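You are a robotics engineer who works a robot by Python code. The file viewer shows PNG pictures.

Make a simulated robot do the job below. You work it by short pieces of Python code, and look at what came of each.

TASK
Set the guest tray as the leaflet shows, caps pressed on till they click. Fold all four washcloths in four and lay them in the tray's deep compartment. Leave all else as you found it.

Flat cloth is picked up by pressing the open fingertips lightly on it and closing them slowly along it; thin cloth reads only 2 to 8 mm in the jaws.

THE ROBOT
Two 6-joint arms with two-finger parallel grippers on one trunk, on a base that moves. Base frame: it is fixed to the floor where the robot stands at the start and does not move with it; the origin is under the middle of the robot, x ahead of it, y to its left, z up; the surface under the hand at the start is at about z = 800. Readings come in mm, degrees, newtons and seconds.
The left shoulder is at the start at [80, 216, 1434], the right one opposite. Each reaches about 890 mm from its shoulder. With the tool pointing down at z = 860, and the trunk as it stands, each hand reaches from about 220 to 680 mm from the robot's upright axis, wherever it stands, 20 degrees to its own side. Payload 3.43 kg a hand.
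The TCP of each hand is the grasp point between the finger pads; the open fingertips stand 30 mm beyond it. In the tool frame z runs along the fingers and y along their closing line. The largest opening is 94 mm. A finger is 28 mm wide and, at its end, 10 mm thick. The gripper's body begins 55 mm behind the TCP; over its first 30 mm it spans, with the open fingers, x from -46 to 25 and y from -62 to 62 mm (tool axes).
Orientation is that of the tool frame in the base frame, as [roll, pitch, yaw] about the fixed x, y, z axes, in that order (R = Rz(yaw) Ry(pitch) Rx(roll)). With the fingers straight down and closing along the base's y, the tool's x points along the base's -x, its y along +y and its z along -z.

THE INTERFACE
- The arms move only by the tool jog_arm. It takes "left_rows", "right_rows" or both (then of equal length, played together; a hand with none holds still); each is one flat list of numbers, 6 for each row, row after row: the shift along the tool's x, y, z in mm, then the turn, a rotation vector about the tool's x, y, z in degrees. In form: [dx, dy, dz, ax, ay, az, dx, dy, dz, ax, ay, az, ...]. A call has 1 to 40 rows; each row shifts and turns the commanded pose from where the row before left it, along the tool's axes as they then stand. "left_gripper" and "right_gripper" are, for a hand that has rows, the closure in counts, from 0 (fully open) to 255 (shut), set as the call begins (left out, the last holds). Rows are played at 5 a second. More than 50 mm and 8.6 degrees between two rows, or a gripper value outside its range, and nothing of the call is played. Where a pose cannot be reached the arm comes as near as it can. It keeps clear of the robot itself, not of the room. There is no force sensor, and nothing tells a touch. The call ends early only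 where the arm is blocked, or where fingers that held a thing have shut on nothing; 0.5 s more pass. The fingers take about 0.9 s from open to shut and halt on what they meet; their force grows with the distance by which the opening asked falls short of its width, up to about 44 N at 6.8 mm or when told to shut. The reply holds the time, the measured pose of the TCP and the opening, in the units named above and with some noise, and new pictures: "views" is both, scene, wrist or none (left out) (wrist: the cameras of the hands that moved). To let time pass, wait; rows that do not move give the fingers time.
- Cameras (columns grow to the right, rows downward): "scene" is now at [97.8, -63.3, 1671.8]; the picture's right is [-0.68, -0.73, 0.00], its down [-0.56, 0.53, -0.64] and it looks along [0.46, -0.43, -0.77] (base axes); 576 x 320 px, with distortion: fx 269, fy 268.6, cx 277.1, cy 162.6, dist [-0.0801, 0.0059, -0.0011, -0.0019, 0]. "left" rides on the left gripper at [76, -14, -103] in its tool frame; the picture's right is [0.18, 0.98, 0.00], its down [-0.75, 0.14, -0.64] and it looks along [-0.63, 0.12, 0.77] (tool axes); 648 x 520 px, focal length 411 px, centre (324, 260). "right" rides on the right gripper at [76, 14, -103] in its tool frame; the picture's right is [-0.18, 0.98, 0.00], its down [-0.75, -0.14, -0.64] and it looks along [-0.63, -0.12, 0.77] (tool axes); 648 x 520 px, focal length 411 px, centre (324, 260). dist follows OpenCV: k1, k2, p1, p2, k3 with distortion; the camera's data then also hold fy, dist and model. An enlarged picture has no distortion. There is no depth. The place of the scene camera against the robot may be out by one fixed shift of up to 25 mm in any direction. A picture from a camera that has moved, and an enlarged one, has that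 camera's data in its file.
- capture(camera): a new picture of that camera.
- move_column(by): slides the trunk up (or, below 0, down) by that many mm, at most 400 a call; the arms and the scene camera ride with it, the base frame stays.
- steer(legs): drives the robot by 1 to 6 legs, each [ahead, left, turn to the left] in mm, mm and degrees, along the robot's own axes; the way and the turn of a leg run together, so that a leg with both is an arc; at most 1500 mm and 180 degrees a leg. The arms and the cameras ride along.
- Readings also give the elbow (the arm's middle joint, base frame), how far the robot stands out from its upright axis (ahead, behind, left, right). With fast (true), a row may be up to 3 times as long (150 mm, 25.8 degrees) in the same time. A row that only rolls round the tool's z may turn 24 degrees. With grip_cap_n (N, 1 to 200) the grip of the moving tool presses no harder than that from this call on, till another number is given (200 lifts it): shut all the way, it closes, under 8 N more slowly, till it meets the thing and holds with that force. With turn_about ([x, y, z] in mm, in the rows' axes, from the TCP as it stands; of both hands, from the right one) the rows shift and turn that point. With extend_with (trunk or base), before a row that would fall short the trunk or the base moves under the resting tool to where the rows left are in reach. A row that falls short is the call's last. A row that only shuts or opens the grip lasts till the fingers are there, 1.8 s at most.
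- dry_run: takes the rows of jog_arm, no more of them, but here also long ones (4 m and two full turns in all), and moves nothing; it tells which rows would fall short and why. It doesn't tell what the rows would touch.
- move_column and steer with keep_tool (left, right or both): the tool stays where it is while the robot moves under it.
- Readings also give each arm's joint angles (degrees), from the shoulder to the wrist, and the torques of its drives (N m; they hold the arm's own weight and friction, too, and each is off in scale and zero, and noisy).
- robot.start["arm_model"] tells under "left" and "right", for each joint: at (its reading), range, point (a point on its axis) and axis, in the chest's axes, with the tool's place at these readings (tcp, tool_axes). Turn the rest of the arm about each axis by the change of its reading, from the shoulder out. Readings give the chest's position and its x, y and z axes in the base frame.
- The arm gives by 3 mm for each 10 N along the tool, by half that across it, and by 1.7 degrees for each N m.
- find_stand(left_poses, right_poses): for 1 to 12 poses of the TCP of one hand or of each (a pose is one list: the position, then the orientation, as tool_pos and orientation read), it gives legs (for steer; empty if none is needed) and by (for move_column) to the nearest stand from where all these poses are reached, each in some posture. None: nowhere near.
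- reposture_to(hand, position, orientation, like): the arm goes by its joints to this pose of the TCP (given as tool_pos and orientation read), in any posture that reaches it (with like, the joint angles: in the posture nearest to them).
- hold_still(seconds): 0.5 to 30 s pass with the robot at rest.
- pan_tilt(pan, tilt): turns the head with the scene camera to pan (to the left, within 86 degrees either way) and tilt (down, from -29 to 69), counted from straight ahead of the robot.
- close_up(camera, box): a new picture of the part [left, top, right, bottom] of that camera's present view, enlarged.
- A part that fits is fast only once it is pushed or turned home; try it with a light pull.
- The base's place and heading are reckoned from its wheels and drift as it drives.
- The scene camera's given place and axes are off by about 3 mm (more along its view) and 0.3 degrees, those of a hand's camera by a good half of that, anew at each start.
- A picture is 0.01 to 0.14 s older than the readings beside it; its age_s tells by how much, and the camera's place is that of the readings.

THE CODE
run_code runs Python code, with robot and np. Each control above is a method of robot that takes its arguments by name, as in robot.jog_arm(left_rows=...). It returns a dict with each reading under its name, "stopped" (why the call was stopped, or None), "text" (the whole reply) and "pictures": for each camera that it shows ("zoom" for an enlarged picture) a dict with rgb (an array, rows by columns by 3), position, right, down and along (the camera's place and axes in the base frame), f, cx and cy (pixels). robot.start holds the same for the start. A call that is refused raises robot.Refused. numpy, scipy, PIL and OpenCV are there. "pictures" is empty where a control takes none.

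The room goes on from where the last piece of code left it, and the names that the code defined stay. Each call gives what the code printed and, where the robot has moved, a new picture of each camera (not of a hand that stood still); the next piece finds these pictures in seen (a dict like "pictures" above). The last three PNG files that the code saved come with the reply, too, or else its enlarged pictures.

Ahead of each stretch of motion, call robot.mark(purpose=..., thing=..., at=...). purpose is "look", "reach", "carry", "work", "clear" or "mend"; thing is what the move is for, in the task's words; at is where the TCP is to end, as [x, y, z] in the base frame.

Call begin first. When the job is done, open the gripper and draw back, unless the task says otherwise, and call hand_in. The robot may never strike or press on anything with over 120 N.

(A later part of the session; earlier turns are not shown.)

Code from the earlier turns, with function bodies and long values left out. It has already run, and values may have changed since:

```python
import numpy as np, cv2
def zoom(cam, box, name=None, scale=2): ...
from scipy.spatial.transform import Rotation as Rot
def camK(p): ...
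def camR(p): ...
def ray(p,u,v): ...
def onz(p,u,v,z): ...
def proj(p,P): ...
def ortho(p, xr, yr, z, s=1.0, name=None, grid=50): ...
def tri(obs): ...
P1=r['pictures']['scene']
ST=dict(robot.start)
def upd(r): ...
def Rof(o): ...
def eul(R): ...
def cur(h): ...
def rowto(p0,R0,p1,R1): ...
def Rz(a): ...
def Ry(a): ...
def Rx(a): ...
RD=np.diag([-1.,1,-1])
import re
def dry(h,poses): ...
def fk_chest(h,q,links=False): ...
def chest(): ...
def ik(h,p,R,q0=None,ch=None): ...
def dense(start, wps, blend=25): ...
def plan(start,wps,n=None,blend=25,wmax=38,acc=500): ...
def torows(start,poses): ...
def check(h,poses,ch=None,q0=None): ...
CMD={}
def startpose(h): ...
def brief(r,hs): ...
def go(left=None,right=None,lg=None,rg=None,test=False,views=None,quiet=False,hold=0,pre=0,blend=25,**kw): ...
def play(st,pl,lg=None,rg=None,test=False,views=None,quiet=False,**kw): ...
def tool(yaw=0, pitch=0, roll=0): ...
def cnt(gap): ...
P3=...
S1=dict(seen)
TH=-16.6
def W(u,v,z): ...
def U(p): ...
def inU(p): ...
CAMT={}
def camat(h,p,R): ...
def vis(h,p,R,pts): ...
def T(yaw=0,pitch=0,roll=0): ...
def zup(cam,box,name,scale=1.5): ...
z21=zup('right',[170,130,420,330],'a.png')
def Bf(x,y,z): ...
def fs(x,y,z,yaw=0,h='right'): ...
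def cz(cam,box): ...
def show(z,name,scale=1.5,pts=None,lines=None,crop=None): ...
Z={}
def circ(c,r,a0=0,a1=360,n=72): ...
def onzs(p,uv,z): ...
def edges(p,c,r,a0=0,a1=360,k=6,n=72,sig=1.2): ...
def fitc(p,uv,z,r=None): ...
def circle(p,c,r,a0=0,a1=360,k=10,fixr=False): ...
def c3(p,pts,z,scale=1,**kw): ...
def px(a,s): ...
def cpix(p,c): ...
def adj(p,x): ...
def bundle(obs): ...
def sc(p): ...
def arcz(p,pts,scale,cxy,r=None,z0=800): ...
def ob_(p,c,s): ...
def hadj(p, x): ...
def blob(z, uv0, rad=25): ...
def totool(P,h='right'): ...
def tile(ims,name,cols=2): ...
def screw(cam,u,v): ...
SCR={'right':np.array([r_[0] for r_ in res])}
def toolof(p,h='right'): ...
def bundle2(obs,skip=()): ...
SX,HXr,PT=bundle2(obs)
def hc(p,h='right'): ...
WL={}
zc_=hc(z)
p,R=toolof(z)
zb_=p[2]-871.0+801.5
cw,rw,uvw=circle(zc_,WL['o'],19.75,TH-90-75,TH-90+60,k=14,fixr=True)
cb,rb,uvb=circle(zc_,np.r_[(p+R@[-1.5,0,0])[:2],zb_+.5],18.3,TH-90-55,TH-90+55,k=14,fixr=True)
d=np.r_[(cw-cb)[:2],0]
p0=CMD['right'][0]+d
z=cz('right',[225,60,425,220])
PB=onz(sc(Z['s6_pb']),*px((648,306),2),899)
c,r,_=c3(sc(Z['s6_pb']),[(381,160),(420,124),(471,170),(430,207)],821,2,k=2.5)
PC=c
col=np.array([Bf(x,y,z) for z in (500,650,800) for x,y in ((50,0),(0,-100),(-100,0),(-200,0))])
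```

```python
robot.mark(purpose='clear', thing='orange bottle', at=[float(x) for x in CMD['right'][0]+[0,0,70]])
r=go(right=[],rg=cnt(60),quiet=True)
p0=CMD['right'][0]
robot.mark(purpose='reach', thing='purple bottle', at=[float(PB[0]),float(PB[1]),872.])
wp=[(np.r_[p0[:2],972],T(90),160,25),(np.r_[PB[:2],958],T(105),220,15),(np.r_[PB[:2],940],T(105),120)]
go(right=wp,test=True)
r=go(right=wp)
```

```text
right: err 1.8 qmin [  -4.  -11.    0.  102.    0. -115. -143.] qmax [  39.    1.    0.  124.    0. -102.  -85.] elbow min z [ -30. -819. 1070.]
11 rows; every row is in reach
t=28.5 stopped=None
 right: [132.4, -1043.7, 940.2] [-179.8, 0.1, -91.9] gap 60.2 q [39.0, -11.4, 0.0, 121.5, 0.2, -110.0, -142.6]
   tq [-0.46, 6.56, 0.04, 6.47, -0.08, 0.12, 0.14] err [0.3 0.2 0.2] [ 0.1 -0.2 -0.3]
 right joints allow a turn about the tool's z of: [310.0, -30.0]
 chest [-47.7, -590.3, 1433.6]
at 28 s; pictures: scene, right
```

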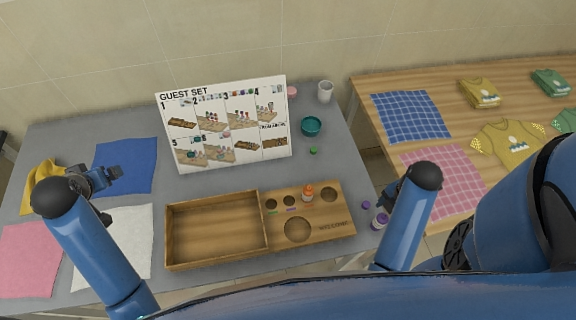

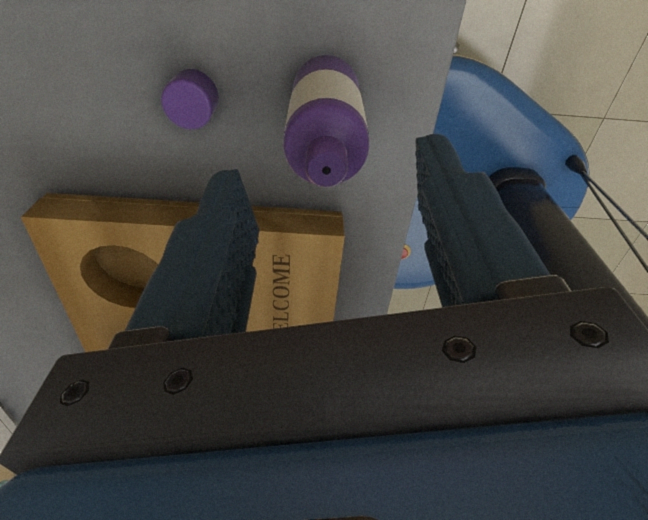

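```python
S7=dict(seen)
Z['r7_col']=cz('right',[390,30,648,330]); show(Z['r7_col'],'a.png',1.5)
Z['r7_pb']=cz('right',[150,40,390,232]); zz=hc(Z['r7_pb'])
hb=blob(zz,proj(zz,PB),25); H=onz(zz,*hb,899); print('hole',U(H),U(PB))
c,r,uv=circle(zz,PC,13,k=10); print('pcap',U(c),r); PC2=c
show(zz,'b.png',1.5,pts=np.r_[uv,[hb]],lines=[circ(np.r_[H[:2],802],18.3,n=40)])
def toB(P):
    bx,by,hd=ST['robot x, y, heading']; return Rz(-hd)@(np.asarray(P)-[bx,by,0])
c7=hc(S7['right'])
for nm,uv in (('base R',(470,58)),('base',(540,100)),('base back',(588,160)),('base',(572,218)),('baseL',(410,289)),('col l',(490,176)),('col r',(544,182))):
    print(nm,[toB(onz(c7,*uv,z_)).round().tolist() for z_ in (150,250)])
print(toB(c7['position']))
```

```text
hole [ 425.59196145 -962.0439444   899.        ] [ 424.8616913  -962.64777537  899.        ]
pcap [ 500.97975747 -954.49851668  821.        ] 13.300933436448398
base R [[-5.0, -260.0, 150.0], [29.0, -283.0, 250.0]]
base [[-178.0, -186.0, 150.0], [-125.0, -217.0, 250.0]]
base back [[-345.0, -56.0, 150.0], [-273.0, -101.0, 250.0]]
base [[-379.0, 107.0, 150.0], [-303.0, 43.0, 250.0]]
baseL [[-4.0, 385.0, 150.0], [29.0, 290.0, 250.0]]
col l [[-127.0, -2.0, 150.0], [-80.0, -54.0, 250.0]]
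col r [[-264.0, 7.0, 150.0], [-201.0, -46.0, 250.0]]
[ 297.45448571 -465.42737916 1045.38401769]
at 28 s; pictures: a.png, b.png
```

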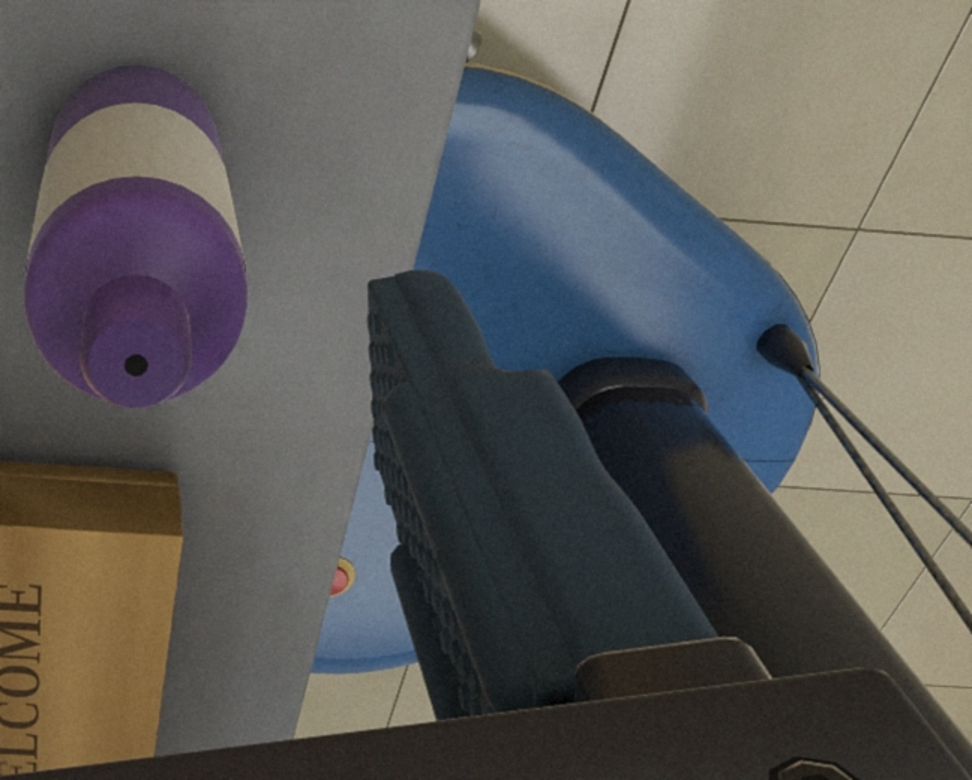

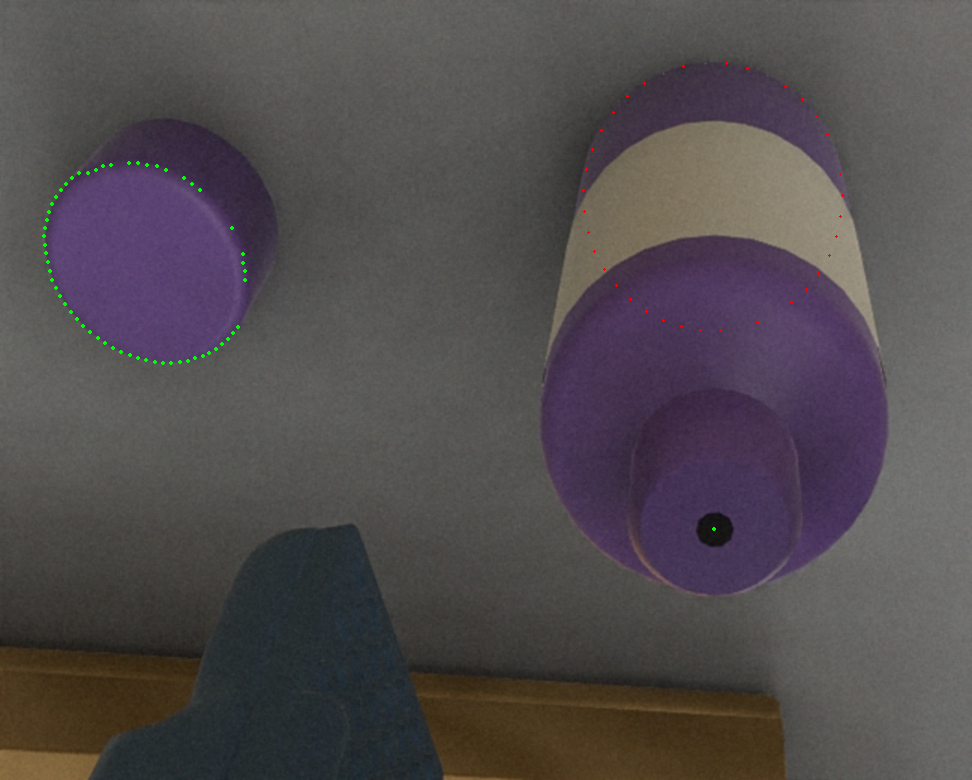

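```python
PB=H
r=go(right=[(np.r_[PB[:2],925],T(105),120,5),(np.r_[PB[:2],872],T(105),120)],quiet=True)
r=go(right=[],rg=255,grip_cap_n=25)
assert 33<r['right_finger_gap']<39
zg=r['right_tool_pos'][2]
p0=CMD['right'][0]
tg=np.r_[WL['p'][:2],914]+W(.8,0,0)
robot.mark(purpose='carry', thing='purple bottle', at=[float(tg[0]),float(tg[1]),884.])
wp=[(p0+[0,0,60],T(105),140,35),(W(470,-720,932),T(92),220,60),(tg+[0,0,16],T(90),160,12),(tg,T(90),80)]
go(right=wp,test=True)
r=go(right=wp)
def over_well(key,zg,h='right',yaw=90,name='a.png'):
    z=cz(h,[270,70,400,174]); zc_=hc(z,h); p,R=toolof(z,h)
    zb_=p[2]-zg+801.5; a=TH+yaw+180
    cw,rw,uvw=circle(zc_,WL[key],19.75,a-70,a+65,k=16,fixr=True)
    cb,rb,uvb=circle(zc_,np.r_[p[:2],zb_+.5],18.3,a-55,a+55,k=16,fixr=True)
    print('well',U(cw).round(2),'bottle',U(cb).round(2),'tcp',U(p).round(2))
    show(z,name,1.5,pts=np.r_[uvw,uvb]); return cw,cb
cw,cb=over_well('p',zg)
```

```text
t=31.6 stopped=None
 right: [133.5, -1042.9, 872.2] [179.9, 0.1, -91.4] gap 35.8 q [38.6, -12.7, 0.0, 110.3, 0.0, -97.7, -142.7]
   tq [0.23, 6.9, -0.27, 6.36, -0.01, 0.19, 0.13] err [0.5 0.6 0.2] [0.1 0.1 0.2]
 right joints allow a turn about the tool's z of: [310.0, -30.0]
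 chest [-47.8, -590.4, 1433.6]
right: err 0.0 qmin [ -14.  -17.    0.  103.    0. -109. -143.] qmax [  39.    2.    0.  124.    0. -100.  -75.] elbow min z [ -22. -820. 1070.]
13 rows; every row is in reach
t=34.7 stopped=None
 right: [337.5, -829.2, 914.2] [-180.0, 0.0, -106.5] gap 35.8 q [-14.0, 2.1, 0.0, 102.9, 0.0, -105.0, -74.9]
   tq [0.28, 12.91, -0.03, 6.79, 0.01, 0.07, 0.12] err [ 0.7 -0.1  0.2] [-0.  -0.   0.1]
 right joints allow a turn about the tool's z of: [240.0, -90.0]
 chest [-48.0, -590.5, 1433.6]
well [ 559.51 -698.33  834.18] bottle [ 559.26 -699.15  843.63] tcp [ 558.98 -697.63  913.83]
at 35 s; pictures: scene, right, a.png
```

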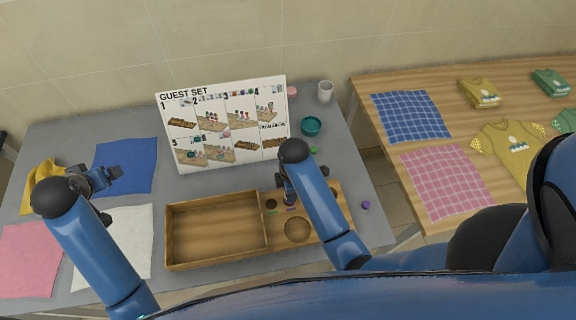

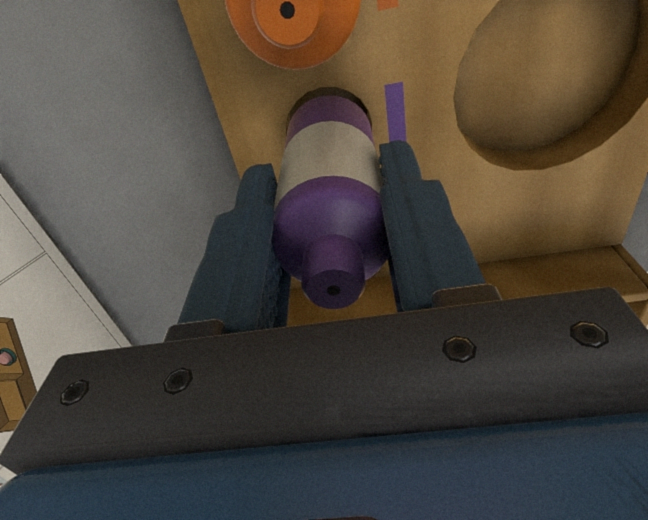

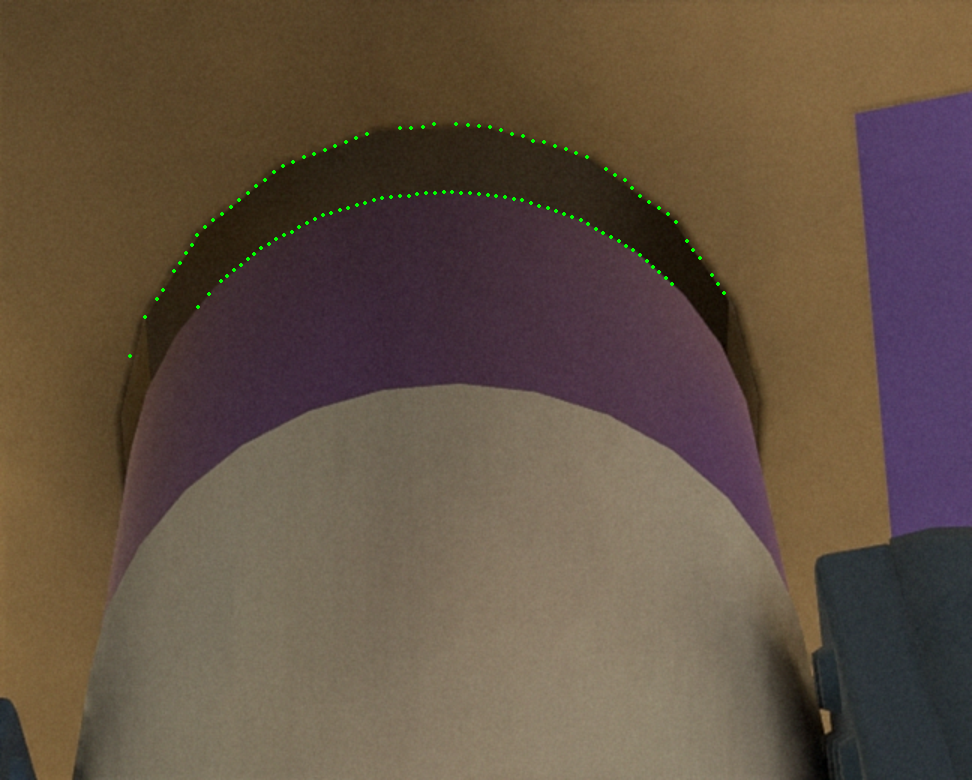

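```python
Z['r8_oh']=cz('right',[215,0,375,128]); Z['r8_tray']=cz('right',[430,200,648,375])
print('orange hole',U(onz(hc(Z['r8_oh']),*blob(Z['r8_oh'],(292,42),38),911.5)))
WL['p']=cw
p0=CMD['right'][0]+np.r_[(cw-cb)[:2],0]
r=go(right=[(p0+[0,0,-5],T(90),40,2),(np.r_[p0[:2],884],T(90),40)])
assert abs(r['right_tool_pos'][2]-884)<1.5
robot.mark(purpose='clear', thing='purple bottle', at=[float(x) for x in CMD['right'][0]+[0,0,70]])
r=go(right=[],rg=cnt(60),quiet=True)
def links(h):
    c,C=chest(); p,R,pts=fk_chest(h,ST[h+'_joint angles'],True); return pts@C.T+c
z=sc(cz('scene',[240,120,440,280])); Lk=links('right')
def seg(a,b,n=30): return np.linspace(a,b,n)
ax=Lk[5]-Lk[3]; side=np.cross(ax,Lk[5]-z['position']); side/=np.linalg.norm(side)
show(z,'a.png',2,lines=[seg(Lk[3],Lk[5]),seg(Lk[3],Lk[5])+35*side,seg(Lk[3],Lk[5])-35*side,seg(Lk[5],ST['right_tool_pos'])])
```

```text
orange hole [ 558.79610629 -759.44627786  911.5       ]
t=35.8 stopped=None
 right: [338.2, -828.2, 884.2] [-180.0, 0.0, -106.5] gap 35.8 q [-14.2, 1.7, 0.0, 98.0, 0.0, -99.7, -74.8]
   tq [0.15, 13.07, -0.21, 7.15, -0.03, 0.07, 0.14] err [1.  0.2 0.2] [-0.  -0.   0.1]
 right joints allow a turn about the tool's z of: [240.0, -90.0]
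 chest [-47.6, -590.5, 1433.6]
at 37 s; pictures: scene, right, a.png
```

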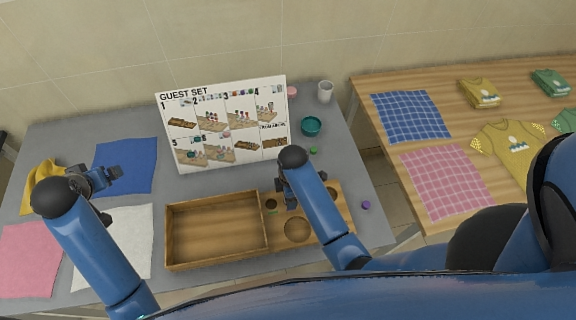

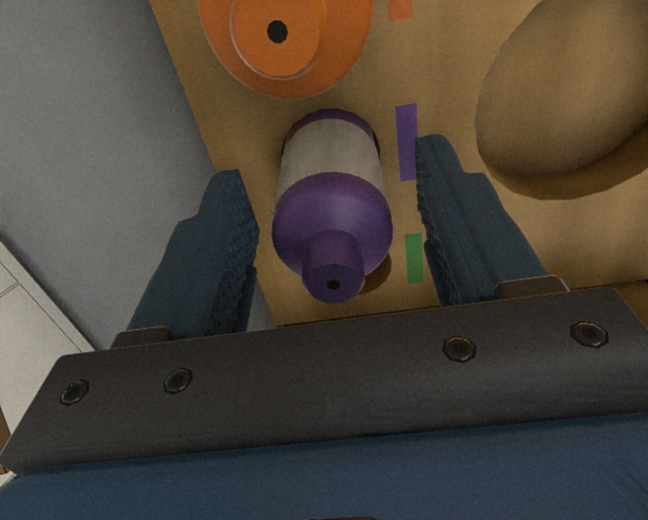

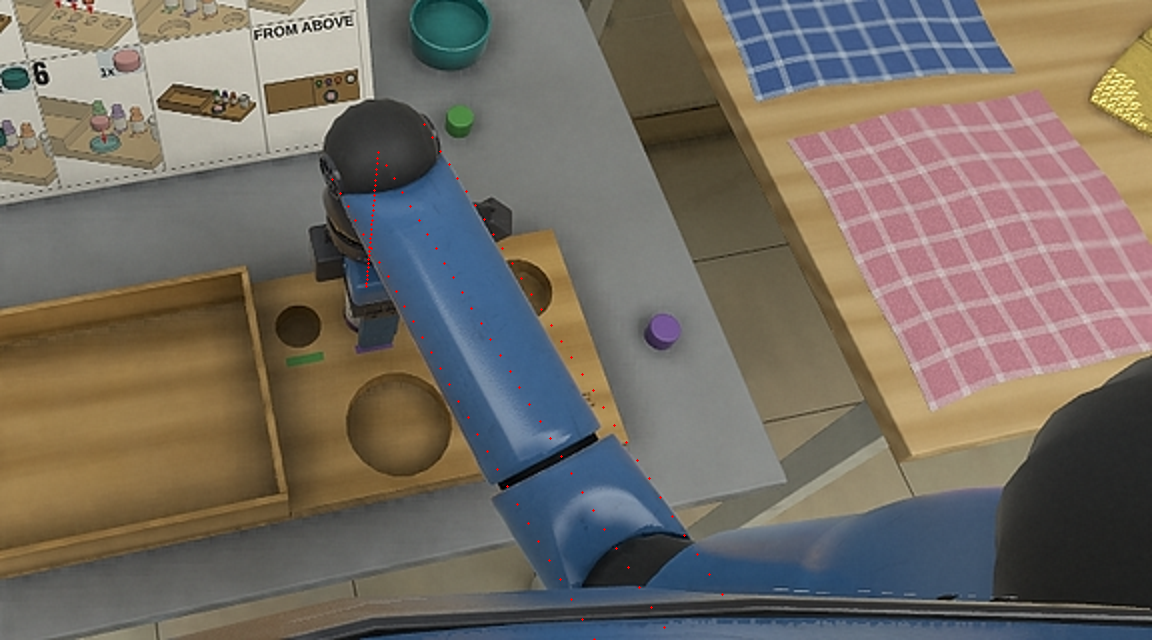

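```python
def adj_at(p,x,hd):
    q=dict(p); q['position']=np.array(p['position'])+Rz(hd)@x[:3]
    q['right'],q['down'],q['along']=Rot.from_rotvec(x[3:6],degrees=True).as_matrix()@camR(p); return q
P1c=adj_at(P1,SX,0); P3c=sc(P3)
for nm,a,b in (('TL',(850,178),(311,185)),('TR',(1080,218),(571,150)),('BL',(799,333),(359,348)),('BR',(1008,366),(584,312))):
    X,e=tri([(P1c,a[0]/2,a[1]/2),(P3c,b[0]/2,b[1]/2)]); print(nm,U(X).round(),e)
X,e=tri([(S1['left'],57,239),(P3c,311/2,185/2)]); print('TL',U(X).round(),e)
c,r,_=fitc(hc(Z['r3_oc']),px([(50,280),(110,265),(200,283),(270,320),(293,355)],1.5),801,13.2); print('ocap',U(c)); 
c2,r,_=fitc(hc(Z['r2_oc']),np.array([proj(Z['r2_oc'],onz(z21,648-x/1.5,520-y/1.5,801)) for x,y in ((304,398),(318,406),(338,408),(358,404),(369,395))]),801,13.2); print('ocap',U(c2)); OC=(c+c2)/2
print('wall',U(onz(hc(z21),648-500/1.5,520-326/1.5,801)),U(onz(hc(z21),648-200/1.5,520-265/1.5,801)))
print('front edge',U(onz(c7,466,0,801)),U(onz(c7,388,314,801)))
for zz_ in (300,500,700):
    print('col',zz_,toB(onz(c7,544+(648-544)*.5,182+(312-182)*.5,zz_)))
for uv in ((544,186),(600,252),(645,308),(493,188),(545,272)):
    w=ray(c7,*uv); o=toB(c7['position']); w=Rz(-ST['robot x, y, heading'][2])@w; t=-o[1]/w[1]; print(uv,(o+t*w).round())
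```

```text
TL [ 898. -333. 1069.] [array([-0. ,  0.2]), array([-0.1, -0.2])]
TR [ 899. -751. 1067.] [array([-0. ,  0.4]), array([-0.1, -0.4])]
BL [ 751. -331.  805.] [array([0., 0.]), array([-0.,  0.])]
BR [ 752. -752.  804.] [array([0. , 0.6]), array([-0.2, -0.6])]
TL [ 903. -333. 1063.] [array([1.5, 1.4]), array([0.5, 0.2])]
ocap [1041.2954736  -595.27186499  801.        ]
ocap [1048.87776458 -591.78027936  801.        ]
wall [1145.42692915 -600.59867829  801.        ] [1141.80163506 -398.25035157  801.        ]
front edge [  358.11095232 -1010.81826486   801.        ] [ 357.68187255 -776.88147166  801.        ]
col 300 [-355.78711595   86.63478282  300.        ]
col 500 [-180.51059106  -61.49347024  500.        ]
col 700 [  -5.23406616 -209.62172329  700.        ]
(544, 186) [-248.    0.  183.]
(600, 252) [-253.    0.  432.]
(645, 308) [-252.    0.  579.]
(493, 188) [-118.    0.  204.]
(545, 272) [-119.   -0.  498.]
at 37 s; pictures: none, as the robot has not moved
```

```python
def CH(u0,v0,phi,zt): return W(u0,v0,zt),Rz(TH+phi)
def leafdist(Pu):
    # distance of points (counter axes) to the leaflet sheet
    Pu=np.atleast_2d(Pu); a=np.array([753,803.]); b=np.array([903,1068.]); d=b-a
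    uz=Pu[:,[0,2]]; t=np.clip((uz-a)@d/(d@d),0,1); e=np.linalg.norm(uz-(a+t[:,None]*d),axis=1)
    dv=np.maximum(0,np.maximum(Pu[:,1]+331,-752-Pu[:,1])); return np.hypot(e,dv)
def clear(h,q,ch):
    c,C=ch; p,R,pts=fk_chest(h,q,True); P=(pts@C.T+c)@Rz(-TH).T; p=U(C@p+c); R=Rz(-TH)@C@R
    ax=(P[5]-P[4])/np.linalg.norm(P[5]-P[4])
    fore=leafdist(seg(P[4]-60*ax,P[5],40)).min()-40
    elb=leafdist(seg(P[1],P[3],10)).min()-62
    wr=leafdist(seg(P[5],p-R[:,2]*90,10)).min()-45
    sy=14 if h=='right' else -14
    G=np.array([[x,y,z_] for x in (-48,27) for y in (-63,0,63) for z_ in (-55,-85,-125)]+[[x,sy+y,z_] for x in (60,100) for y in (-22,22) for z_ in (-90,-135)]+[[x,y,z_] for x in (-14,14) for y in (-50,50) for z_ in (30,0,-30)])
    Gw=G@R.T+p
    return dict(fore=round(fore),elb=round(elb),wr=round(wr),hand=round(leafdist(Gw).min()),wall=round(1143-max(Gw[:,0].max(),P[5,0]+45)))
def seed(h,p,ch):
    c,C=ch; d=C.T@(p-c)-np.array([80,-216 if h=='right' else 216,0]); a=np.degrees(np.arctan2(d[1],d[0]))
    return np.array([(-a if h=='right' else a),20,0,70,0,-90,0.])
def ikat(h,p,R,ch):
    best=None
    for r7 in (0,-100,100):
        q0=seed(h,p,ch); q0[6]=r7; q,e=ik(h,p,R,q0,ch)
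        if best is None or e<best[1]-.01: best=(q,e)
        if e<.01: break
    return best
def selfok(h,p,R,ch):
    c,C=ch; c0,C0=chest(); pp=c0+C0@C.T@(p-c); RR=C0@C.T@R
    r=robot.find_stand(**{h+'_poses':[[float(a) for a in list(pp)+list(eul(RR))]]})
    return r['legs']==[] and r['by']==0
def evalstand(u0,v0,phi,zt,tasks):
    ch=CH(u0,v0,phi,zt); S=U(ch[0]+ch[1]@[80,-216,0])
    print(f'--- stand {u0},{v0},{phi},{zt} shoulder {S.round()} column gap {357-(u0-185*np.cos(np.radians(phi))+55):.0f}')
    for nm,h,p,R in tasks:
        q,e=ikat(h,p,R,ch); print(f'  {nm:10s} e={e:.0f} q={q.round()} {clear(h,q,ch)} self={selfok(h,p,R,ch)}')
tasks=[('ocap','right',W(1045,-594,835),T(0)),('gbottle','right',W(1015,-508,872),T(0)),('gwell','right',W(559,-638,884),T(-90)),('gwell hi','right',W(559,-638,975),T(-90)),('owell','right',W(559,-758,935),T(-90)),('gcap','right',W(753,-838,835),T(-90)),('pcap','right',W(501,-954,835),T(-90)),('tumbler','right',W(1013,-955,880),T(-45,30)),('dish','right',W(863,-856,845),T(-45))]
evalstand(415,-260,10,1434,tasks)
evalstand(415,-260,10,1490,tasks)
evalstand(420,-300,0,1434,tasks)
evalstand(415,-330,15,1470,tasks)
```

```text
--- stand 415,-260,10,1434 shoulder [ 531. -459. 1434.] column gap 69
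  ocap       e=0 q=[ 25.  34.   0.  42.   0. -76. -15.] {'fore': -31, 'elb': 108, 'wr': 100, 'hand': 85, 'wall': 50} self=False
  gbottle    e=0 q=[ 16.  22.   0.  69.   0. -90.  -6.] {'fore': -32, 'elb': 137, 'wr': 67, 'hand': 40, 'wall': 80} self=False
  gwell      e=0 q=[ 91. -28.   0. 123.  -0. -95.   9.] {'fore': 270, 'elb': 295, 'wr': 208, 'hand': 153, 'wall': 521} self=False
  gwell hi   e=0 q=[  91.  -26.    0.  139.   -0. -113.    9.] {'fore': 297, 'elb': 291, 'wr': 253, 'hand': 195, 'wall': 521} self=False
  owell      e=0 q=[  95.   -8.    0.  117.   -0. -109.    5.] {'fore': 271, 'elb': 264, 'wr': 233, 'hand': 176, 'wall': 521} self=True
  gcap       e=0 q=[ 70.  14.   0.  73.  -0. -87.  30.] {'fore': 104, 'elb': 219, 'wr': 60, 'hand': 29, 'wall': 327} self=False
  pcap       e=0 q=[103.  25.   0.  57.  -0. -82.  -3.] {'fore': 300, 'elb': 298, 'wr': 300, 'hand': 268, 'wall': 579} self=False
  tumbler    e=14 q=[ 56.  51.   0.  12.   1. -32.  -2.] {'fore': 35, 'elb': 170, 'wr': 77, 'hand': 95, 'wall': 83} self=False
  dish       e=0 q=[ 60.  29.   0.  51.  -0. -81.  -5.] {'fore': 46, 'elb': 178, 'wr': 59, 'hand': 12, 'wall': 202} self=False
--- stand 415,-260,10,1490 shoulder [ 531. -459. 1490.] column gap 69
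  ocap       e=10 q=[ 25.  44.   0.  12.   0. -54. -15.] {'fore': 16, 'elb': 151, 'wr': 87, 'hand': 75, 'wall': 58} self=False
  gbottle    e=0 q=[ 16.  24.   0.  55.   0. -79.  -6.] {'fore': -9, 'elb': 157, 'wr': 67, 'hand': 40, 'wall': 80} self=False
  gwell      e=0 q=[ 91. -27.   0. 113.  -0. -86.   9.] {'fore': 270, 'elb': 320, 'wr': 208, 'hand': 153, 'wall': 521} self=False
  gwell hi   e=0 q=[  91.  -28.    0.  129.   -0. -102.    9.] {'fore': 315, 'elb': 322, 'wr': 253, 'hand': 195, 'wall': 521} self=False
  owell      e=0 q=[ 95.  -9.   0. 108.  -0. -99.   5.] {'fore': 295, 'elb': 292, 'wr': 233, 'hand': 176, 'wall': 521} self=True
  gcap       e=0 q=[ 70.  17.   0.  59.  -0. -76.  30.] {'fore': 105, 'elb': 242, 'wr': 60, 'hand': 29, 'wall': 327} self=False
  pcap       e=0 q=[103.  31.   0.  36.  -0. -67.  -3.] {'fore': 324, 'elb': 338, 'wr': 300, 'hand': 268, 'wall': 579} self=False
  tumbler    e=44 q=[ 56.  47.   0.  12.   1. -25.  -2.] {'fore': 38, 'elb': 202, 'wr': 53, 'hand': 67, 'wall': 98} self=False
  dish       e=0 q=[ 60.  38.   0.  25.  -0. -63.  -5.] {'fore': 53, 'elb': 202, 'wr': 59, 'hand': 12, 'wall': 202} self=False
--- stand 420,-300,0,1434 shoulder [ 500. -516. 1434.] column gap 67
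  ocap       e=0 q=[  8.  41.   0.  28.   0. -70.  -8.] {'fore': -16, 'elb': 121, 'wr': 100, 'hand': 85, 'wall': 50} self=False
  gbottle    e=0 q=[ -1.  27.   0.  60.   0. -87.   1.] {'fore': -25, 'elb': 145, 'wr': 67, 'hand': 40, 'wall': 80} self=False
  gwell      e=0 q=[ 64. -36.   0. 127.  -0. -91.  26.] {'fore': 270, 'elb': 383, 'wr': 208, 'hand': 153, 'wall': 521} self=False
  gwell hi   e=0 q=[  64.  -35.    0.  143.   -0. -108.   26.] {'fore': 315, 'elb': 380, 'wr': 253, 'hand': 195, 'wall': 521} self=False
  owell      e=0 q=[  76.  -16.    0.  124.   -0. -108.   14.] {'fore': 295, 'elb': 306, 'wr': 233, 'hand': 176, 'wall': 521} self=False
  gcap       e=0 q=[ 52.   9.   0.  80.  -0. -89.  38.] {'fore': 105, 'elb': 246, 'wr': 60, 'hand': 29, 'wall': 327} self=False
  pcap       e=0 q=[ 90.  14.   0.  74.  -0. -87.   0.] {'fore': 301, 'elb': 300, 'wr': 300, 'hand': 268, 'wall': 579} self=False
  tumbler    e=2 q=[ 40.  51.   0.  12.  -5. -33.   8.] {'fore': 47, 'elb': 175, 'wr': 89, 'hand': 106, 'wall': 77} self=False
  dish       e=0 q=[ 43.  25.   0.  59.  -0. -84.   2.] {'fore': 52, 'elb': 197, 'wr': 59, 'hand': 12, 'wall': 202} self=False
--- stand 415,-330,15,1470 shoulder [ 548. -518. 1470.] column gap 66
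  ocap       e=0 q=[ 24.  30.   0.  42.   0. -72.  -9.] {'fore': -21, 'elb': 118, 'wr': 100, 'hand': 85, 'wall': 50} self=False
  gbottle    e=0 q=[ 14.  19.   0.  66.   0. -85.   1.] {'fore': -22, 'elb': 149, 'wr': 67, 'hand': 40, 'wall': 80} self=False
  gwell      e=0 q=[100. -37.   0. 121.  -0. -84.   5.] {'fore': 270, 'elb': 308, 'wr': 208, 'hand': 153, 'wall': 521} self=False
  gwell hi   e=0 q=[100. -39.   0. 138.  -0. -99.   5.] {'fore': 314, 'elb': 311, 'wr': 253, 'hand': 195, 'wall': 521} self=False
  owell      e=0 q=[ 102.  -18.    0.  119.   -0. -101.    3.] {'fore': 279, 'elb': 273, 'wr': 233, 'hand': 176, 'wall': 521} self=False
  gcap       e=0 q=[ 72.   5.   0.  78.  -0. -84.  33.] {'fore': 105, 'elb': 237, 'wr': 60, 'hand': 29, 'wall': 327} self=False
  pcap       e=22 q=[107.  15.   0.  65.  -5. -80.  -1.] {'fore': 279, 'elb': 282, 'wr': 284, 'hand': 249, 'wall': 554} self=False
  tumbler    e=0 q=[ 58.  39.   0.  29.  -2. -38.   3.] {'fore': 38, 'elb': 158, 'wr': 91, 'hand': 107, 'wall': 75} self=False
  dish       e=0 q=[ 62.  20.   0.  61.  -0. -80.  -2.] {'fore': 50, 'elb': 191, 'wr': 59, 'hand': 12, 'wall': 202} self=False
at 37 s; pictures: scene
```

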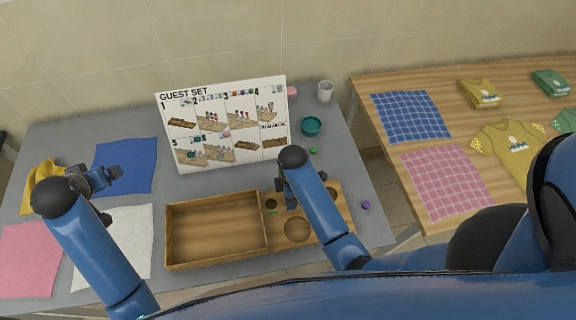

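```python
def selfok(h,p,R,ch,via=None):
    c,C=ch; c0,C0=chest(); m=lambda p,R:(c0+C0@C.T@(p-c),C0@C.T@R)
    t=dry(h,[m(*x) for x in (via or [])]+[m(p,R)])
    if 'every row' in t: return 'ok'
    if 'another posture' in t: return 'ok(other)'
    n=len(via or [])+1
    if not re.search(r'row [0-9, ]*%d \('%n,t): return 'ok(last)'
    return t[t.find('(')+1:][:120]
def TB(phi_dir,back,roll):
    # tool leaning by 'back' deg so that the wrist lies further along direction phi_dir; camera heading roll
    return Rz(TH+phi_dir)@Ry(back)@Rz(roll-phi_dir)@RD
def tasksA(): return [('gbottle','right',W(1015,-508,890),TB(0,5,0)),('gwell','right',W(559,-638,902),T(-90)),('gwell hi','right',W(559,-638,985),T(-90)),('owell','right',W(559,-758,935),T(-90)),('owell hi','right',W(559,-758,975),T(-90)),('gcap','right',W(753,-838,835),T(-90)),('pcap','right',W(501,-954,835),T(-90)),('twell','right',W(555,-835,890),T(-90,30))]
for st in ((445,-260,10),(447,-280,5)):
    evalstand(*st,1480,tasksA())
    for zt in (1440,1450,1460,1465,1470,1475):
        ch=CH(*st,zt); q,e=ikat('right',W(1045,-594,835),TB(0,10,0),ch); print(zt,round(e,1),q.round(),clear('right',q,ch),selfok('right',W(1045,-594,835),TB(0,10,0),ch))
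```

```text
--- stand 445,-260,10,1480 shoulder [ 561. -459. 1480.] column gap 39
  gbottle    e=0 q=[ 16.  20.   0.  66.  -1. -91.  -6.] {'fore': -5, 'elb': 139, 'wr': 82, 'hand': 38, 'wall': 65} self=ok
  gwell      e=0 q=[101. -28.   0. 118.  -0. -90.  -1.] {'fore': 276, 'elb': 271, 'wr': 217, 'hand': 160, 'wall': 521} self=row 1: joint 6 at its end (1 is at the shoulder); short by 265.0 mm and 96.0 degrees; no clear posture reaches the last 
  gwell hi   e=0 q=[ 101.  -28.    0.  133.   -0. -105.   -1.] {'fore': 281, 'elb': 271, 'wr': 258, 'hand': 200, 'wall': 521} self=row 1: joint 6 at its end (1 is at the shoulder); short by 266.0 mm and 96.0 degrees; no clear posture reaches the last 
  owell      e=0 q=[ 100.   -9.    0.  110.   -0. -101.   -0.] {'fore': 268, 'elb': 259, 'wr': 233, 'hand': 176, 'wall': 521} self=ok(other)
  owell hi   e=0 q=[ 100.   -8.    0.  116.   -0. -108.   -0.] {'fore': 271, 'elb': 259, 'wr': 253, 'hand': 195, 'wall': 521} self=ok(other)
  gcap       e=0 q=[ 73.  13.   0.  66.  -0. -79.  27.] {'fore': 104, 'elb': 222, 'wr': 60, 'hand': 29, 'wall': 327} self=ok(other)
  pcap       e=0 q=[107.  30.   0.  39.  -0. -69.  -7.] {'fore': 311, 'elb': 316, 'wr': 300, 'hand': 268, 'wall': 579} self=ok(other)
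  twell      e=0 q=[101. -12.   0. 100.   1. -58.  -2.] {'fore': 263, 'elb': 260, 'wr': 211, 'hand': 179, 'wall': 525} self=ok(other)
1440 0.0 [ 25.  37.   0.  34.  -3. -81. -14.] {'fore': -11, 'elb': 85, 'wr': 135, 'hand': 99, 'wall': 17} ok
1450 0.0 [ 25.  39.   0.  28.  -3. -77. -14.] {'fore': 2, 'elb': 94, 'wr': 135, 'hand': 99, 'wall': 17} ok
1460 0.0 [ 25.  45.   0.  14.  -3. -69. -13.] {'fore': 26, 'elb': 114, 'wr': 135, 'hand': 99, 'wall': 17} ok
1465 2.2 [ 25.  46.   0.  12.  -3. -67. -13.] {'fore': 30, 'elb': 120, 'wr': 132, 'hand': 97, 'wall': 20} ok
1470 4.6 [ 25.  45.   0.  12.  -3. -66. -13.] {'fore': 30, 'elb': 124, 'wr': 129, 'hand': 94, 'wall': 23} row 1: the arm is stretched; short by 7.0 mm and 2.0 degrees; the last pose is in reach with the trunk moved by -100.0 m
1475 6.9 [ 25.  45.   0.  12.  -3. -66. -13.] {'fore': 31, 'elb': 127, 'wr': 126, 'hand': 92, 'wall': 26} row 1: the arm is stretched; short by 10.0 mm and 3.0 degrees; the last pose is in reach with the trunk moved by -100.0 
--- stand 447,-280,5,1480 shoulder [ 546. -488. 1480.] column gap 39
  gbottle    e=0 q=[  7.  23.   0.  62.  -0. -90.  -2.] {'fore': -2, 'elb': 143, 'wr': 82, 'hand': 38, 'wall': 65} self=ok
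  gwell      e=0 q=[ 90. -33.   0. 121.  -0. -88.   5.] {'fore': 279, 'elb': 306, 'wr': 217, 'hand': 160, 'wall': 521} self=row 1: joint 6 at its end (1 is at the shoulder); short by 238.0 mm and 97.0 degrees; no clear posture reaches the last 
  gwell hi   e=0 q=[  90.  -33.    0.  136.   -0. -103.    5.] {'fore': 311, 'elb': 306, 'wr': 258, 'hand': 200, 'wall': 521} self=row 1: joint 6 at its end (1 is at the shoulder); short by 240.0 mm and 97.0 degrees; no clear posture reaches the last 
  owell      e=0 q=[  92.  -13.    0.  114.   -0. -100.    3.] {'fore': 282, 'elb': 277, 'wr': 233, 'hand': 176, 'wall': 521} self=ok(other)
  owell hi   e=0 q=[  92.  -13.    0.  120.   -0. -108.    3.] {'fore': 285, 'elb': 276, 'wr': 253, 'hand': 195, 'wall': 521} self=ok(other)
  gcap       e=0 q=[ 64.  10.   0.  70.  -0. -80.  31.] {'fore': 105, 'elb': 235, 'wr': 60, 'hand': 29, 'wall': 327} self=ok(other)
  pcap       e=0 q=[100.  22.   0.  53.  -0. -75.  -5.] {'fore': 306, 'elb': 308, 'wr': 300, 'hand': 268, 'wall': 579} self=ok(other)
  twell      e=0 q=[ 93. -17.   0. 104.  -1. -57.   3.] {'fore': 263, 'elb': 279, 'wr': 211, 'hand': 179, 'wall': 525} self=row 1: joint 6 at its end (1 is at the shoulder); short by 345.0 mm and 105.0 degrees; the last pose is in reach with th
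1440 0.0 [ 16.  41.   0.  27.  -2. -78. -11.] {'fore': 0, 'elb': 95, 'wr': 135, 'hand': 99, 'wall': 17} ok
1450 0.5 [ 16.  47.   0.  12.  -2. -69. -10.] {'fore': 25, 'elb': 116, 'wr': 135, 'hand': 98, 'wall': 18} ok
1460 5.1 [ 16.  46.   0.  12.  -2. -68. -10.] {'fore': 26, 'elb': 123, 'wr': 129, 'hand': 94, 'wall': 24} row 1: the arm is stretched; short by 7.0 mm and 2.0 degrees; the last pose is in reach with the trunk moved by -100.0 m
1465 7.4 [ 16.  46.   0.  12.  -2. -67. -10.] {'fore': 27, 'elb': 126, 'wr': 126, 'hand': 91, 'wall': 27} row 1: the arm is stretched; short by 11.0 mm and 4.0 degrees; the last pose is in reach with the trunk moved by -150.0 
1470 9.7 [ 16.  45.   0.  12.  -2. -66. -10.] {'fore': 28, 'elb': 129, 'wr': 123, 'hand': 89, 'wall': 29} row 1: the arm is stretched; short by 15.0 mm and 5.0 degrees; the last pose is in reach with the trunk moved by -150.0 
1475 12.1 [ 16.  45.   0.  12.  -2. -65. -10.] {'fore': 28, 'elb': 133, 'wr': 120, 'hand': 87, 'wall': 32} row 1: the arm is stretched; short by 18.0 mm and 6.0 degrees; the last pose is in reach with the trunk moved by -150.0
at 37 s; pictures: scene
```

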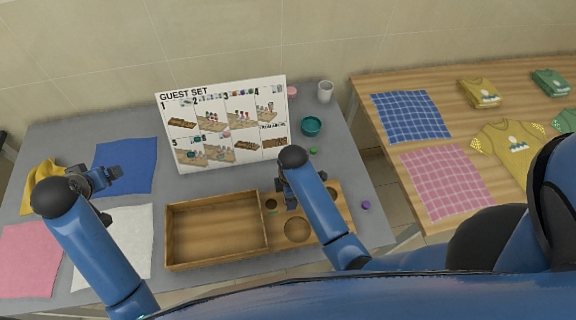

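```python
def stretch(h,p,R,st,el=17):
    # trunk height at which the elbow has the angle el
    lo,hi=1350,1560
    for i in range(14):
        m=(lo+hi)/2; q,e=ikat(h,p,R,CH(*st,m))
        if e>.05 or q[3]<el: hi=m
        else: lo=m
    q,e=ikat(h,p,R,CH(*st,lo)); return round(lo,1),q.round(),clear(h,q,CH(*st,lo))
for st in ((448,-520,8),(448,-560,10),(445,-540,12),(440,-540,10)):
    print(st,'gap',round(357-(st[0]-185*np.cos(np.radians(st[2]))+55)))
    print('  cap',stretch('right',W(1045,-594,834),TB(0,8,0),st))
    print('  bot',stretch('left',W(1015,-508,885),T(-90),st,22))
```

```text
(448, -520, 8) gap 37
  cap (1465.5, array([ -6.,  43.,   0.,  17.,   2., -68.,  13.]), {'fore': 20, 'elb': 115, 'wr': 128, 'hand': 96, 'wall': 24})
  bot (1478.4, array([-30.,  45.,   0.,  22.,   0., -67., -68.]), {'fore': 27, 'elb': 169, 'wr': 67, 'hand': 71, 'wall': 65})
(448, -560, 10) gap 36
  cap (1461.5, array([ -8.,  44.,   0.,  17.,   3., -68.,  17.]), {'fore': 20, 'elb': 112, 'wr': 128, 'hand': 96, 'wall': 24})
  bot (1486.9, array([-28.,  44.,   0.,  22.,  -0., -66., -72.]), {'fore': 27, 'elb': 175, 'wr': 67, 'hand': 71, 'wall': 65})
(445, -540, 12) gap 38
  cap (1474.6, array([ -3.,  42.,   0.,  17.,   2., -67.,  14.]), {'fore': 23, 'elb': 117, 'wr': 128, 'hand': 96, 'wall': 24})
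  bot (1461.5, array([-32.,  47.,   0.,  22.,   0., -69., -70.]), {'fore': 23, 'elb': 168, 'wr': 67, 'hand': 71, 'wall': 65})
(440, -540, 10) gap 44
  cap (1459.1, array([ -6.,  44.,   0.,  17.,   2., -69.,  15.]), {'fore': 18, 'elb': 113, 'wr': 128, 'hand': 96, 'wall': 24})
  bot (1466.4, array([-30.,  46.,   0.,  22.,   0., -68., -70.]), {'fore': 24, 'elb': 169, 'wr': 67, 'hand': 71, 'wall': 65})
at 37 s; pictures: none, as the robot has not moved
```

```python
def legto(u,v,phi):
    bx,by,hd=ST['robot x, y, heading']; d=W(u,v,0)-[bx,by,0]; th=TH+phi-hd
    a=Rz(-(hd+th/2))@d/np.sinc(np.radians(th/2)/np.pi); return [float(a[0]),float(a[1]),float(th)]
def column(by,**kw):
    z0=ST['chest position'][2]; r=upd(robot.move_column(by=float(by),**kw)); dz=r['chest position'][2]-z0
    for h in list(CMD):
        if CMD[h] is not None and not kw: CMD[h]=(CMD[h][0]+[0,0,dz],CMD[h][1])
    print('column',r['stopped'],'chest z',r['chest position'][2],r['trunk travel left (down, up)']); return r
def drive(legs,**kw):
    r=upd(robot.steer(legs=legs,**kw)); CMD.clear(); bx,by,hd=r['robot x, y, heading']
    print('drive t',r['time'],r['stopped'],'at',U([bx,by,0]).round(1),round(hd-TH,1),'stands out',r['stands out']); return r
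column(73)
hd=ST['robot x, y, heading'][2]
tg=Bf(395,-425,1075)
robot.mark(purpose='reach', thing='green bottle and orange cap behind the leaflet', at=[float(x) for x in W(1015,-508,885)])
wp=[(CMD['right'][0]+[0,0,25],T(88),150,15),(tg,tool(hd+5,12))]
go(right=wp,test=True)
r=go(right=wp)
print(legto(446,-545,11))
```

```text
column None chest z 1507.0 [-838.0, 2.0]
right: err 0.0 qmin [ -14.   -3.    0.  100.    0. -111.  -74.] qmax [  38.    3.    0.  118.    9. -102.  -39.] elbow min z [ -14. -827. 1143.]
14 rows; every row is in reach
t=41.5 stopped=None
 right: [221.6, -1106.2, 1074.0] [179.9, 12.3, 169.5] gap 59.8 q [37.9, 2.7, 0.0, 117.4, 9.0, -110.9, -39.0]
   tq [-0.33, 12.81, -0.3, 6.68, 0.04, 0.28, 0.03] err [ 0.  -0.4 -1. ] [ 0.  -0.3  0. ]
 right joints allow a turn about the tool's z of: [210.0, -130.0]
 chest [-47.7, -590.4, 1507.0]
[322.9557273279991, 0.05576228966981673, 9.899999999999999]
at 42 s; pictures: scene, right, left
```

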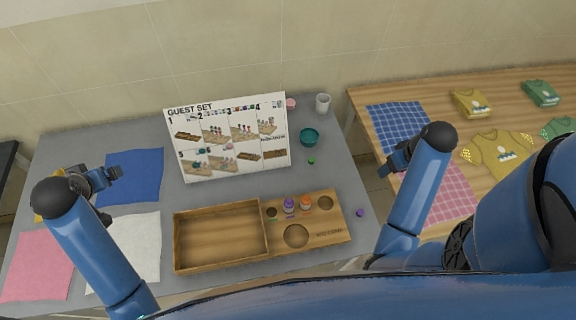

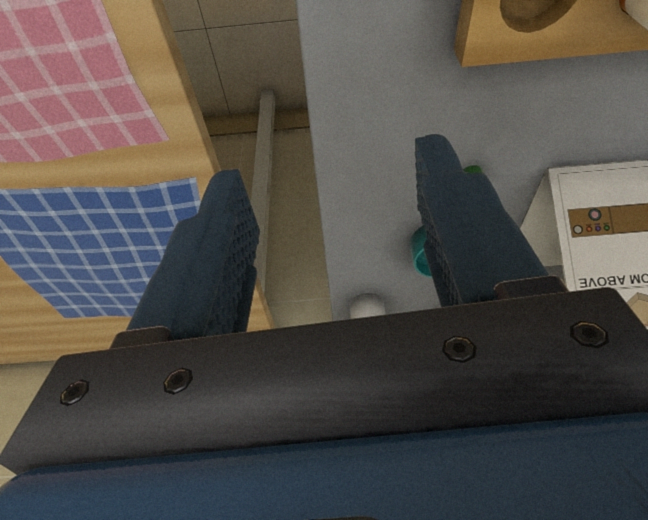

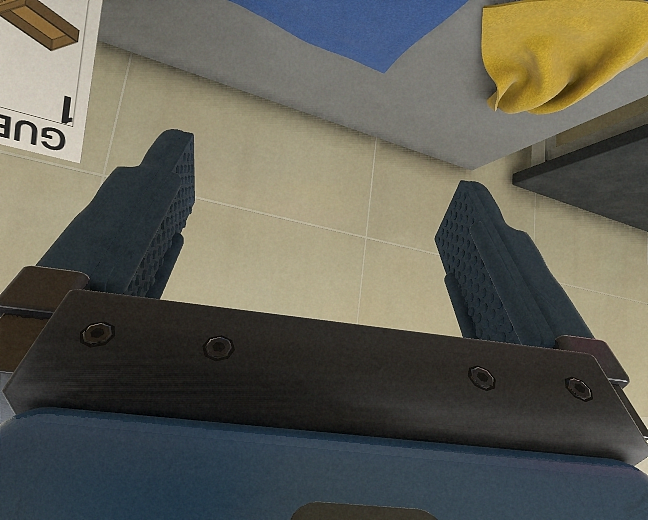

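```python
S9=dict(seen)
res=[screw('left',*a) for a in ((97,334),(218,347),(481,377),(579,389))]
tile([r_[1] for r_ in res],'a.png')
SCR['left']=np.array([r_[0] for r_ in res])
D=np.c_[SCR['left'],np.ones(4)]@CAMT['left'][1]; print((D/np.hypot(D[:,0],D[:,2])[:,None]).round(4))
zl=cz('left',[130,100,238,186]); zr=cz('left',[410,150,518,236]); tile([np.clip(zl['rgb']*1.5,0,255).astype(np.uint8),np.clip(zr['rgb']*1.5,0,255).astype(np.uint8)],'b.png')
Z['l_tipL'],Z['l_tipR']=zl,zr
r=drive([legto(446,-545,11)])
print(r['text'])
```

```text
[[-0.8007 -0.3683  0.5991]
 [-0.8005 -0.1002  0.5993]
 [-0.8     0.5502  0.6   ]
 [-0.7998  0.8168  0.6002]]
drive t 47.4 stopped in leg 1: the robot was blocked (the scanner: something stands in the base's way); the commanded pose is now the measured one at [ 254.2 -573.3    0. ] 5.1 stands out [520.0, 390.0, 420.0, 480.0]
time: 47.4
left_tool_pos: [623.6, -365.1, 1163.2]
left_orientation: [-179.9, 39.8, -176.4]
left_finger_gap: 94.1
left_joint angles: [21.9, -1.4, 0.0, 131.7, 4.4, -90.6, -5.1]
left_joint torques: [-1.2, 10.58, -0.32, 4.38, 0.07, 0.51, -0.04]
left_elbow: [230.0, -421.0, 1144.0]
right_tool_pos: [385.6, -1117.0, 1074.2]
right_orientation: [-180.0, 12.1, 173.5]
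right_finger_gap: 59.8
right_joint angles: [37.8, 2.8, 0.0, 117.4, 8.8, -111.1, -39.0]
right_joint torques: [0.23, 13.15, -0.33, 6.35, 0.1, 0.2, 0.14]
right_elbow: [152.0, -890.0, 1147.0]
trunk travel left (down, up): [-839.0, 1.0]
robot x, y, heading: [79.8, -622.0, -11.5]
stands out: [520.0, 390.0, 420.0, 480.0]
chest position: [81.5, -621.1, 1507.0]
chest axes: [[0.9796, -0.2009, -0.0002], [0.2009, 0.9796, 0.0], [0.0002, -0.0001, 1.0]]
head pan, tilt: [-12.1, 58.0]
stopped in leg 1: the robot was blocked (the scanner: something stands in the base's way); the commanded pose is now the measured one
at 47 s; pictures: scene, right, left, a.png, b.png
```

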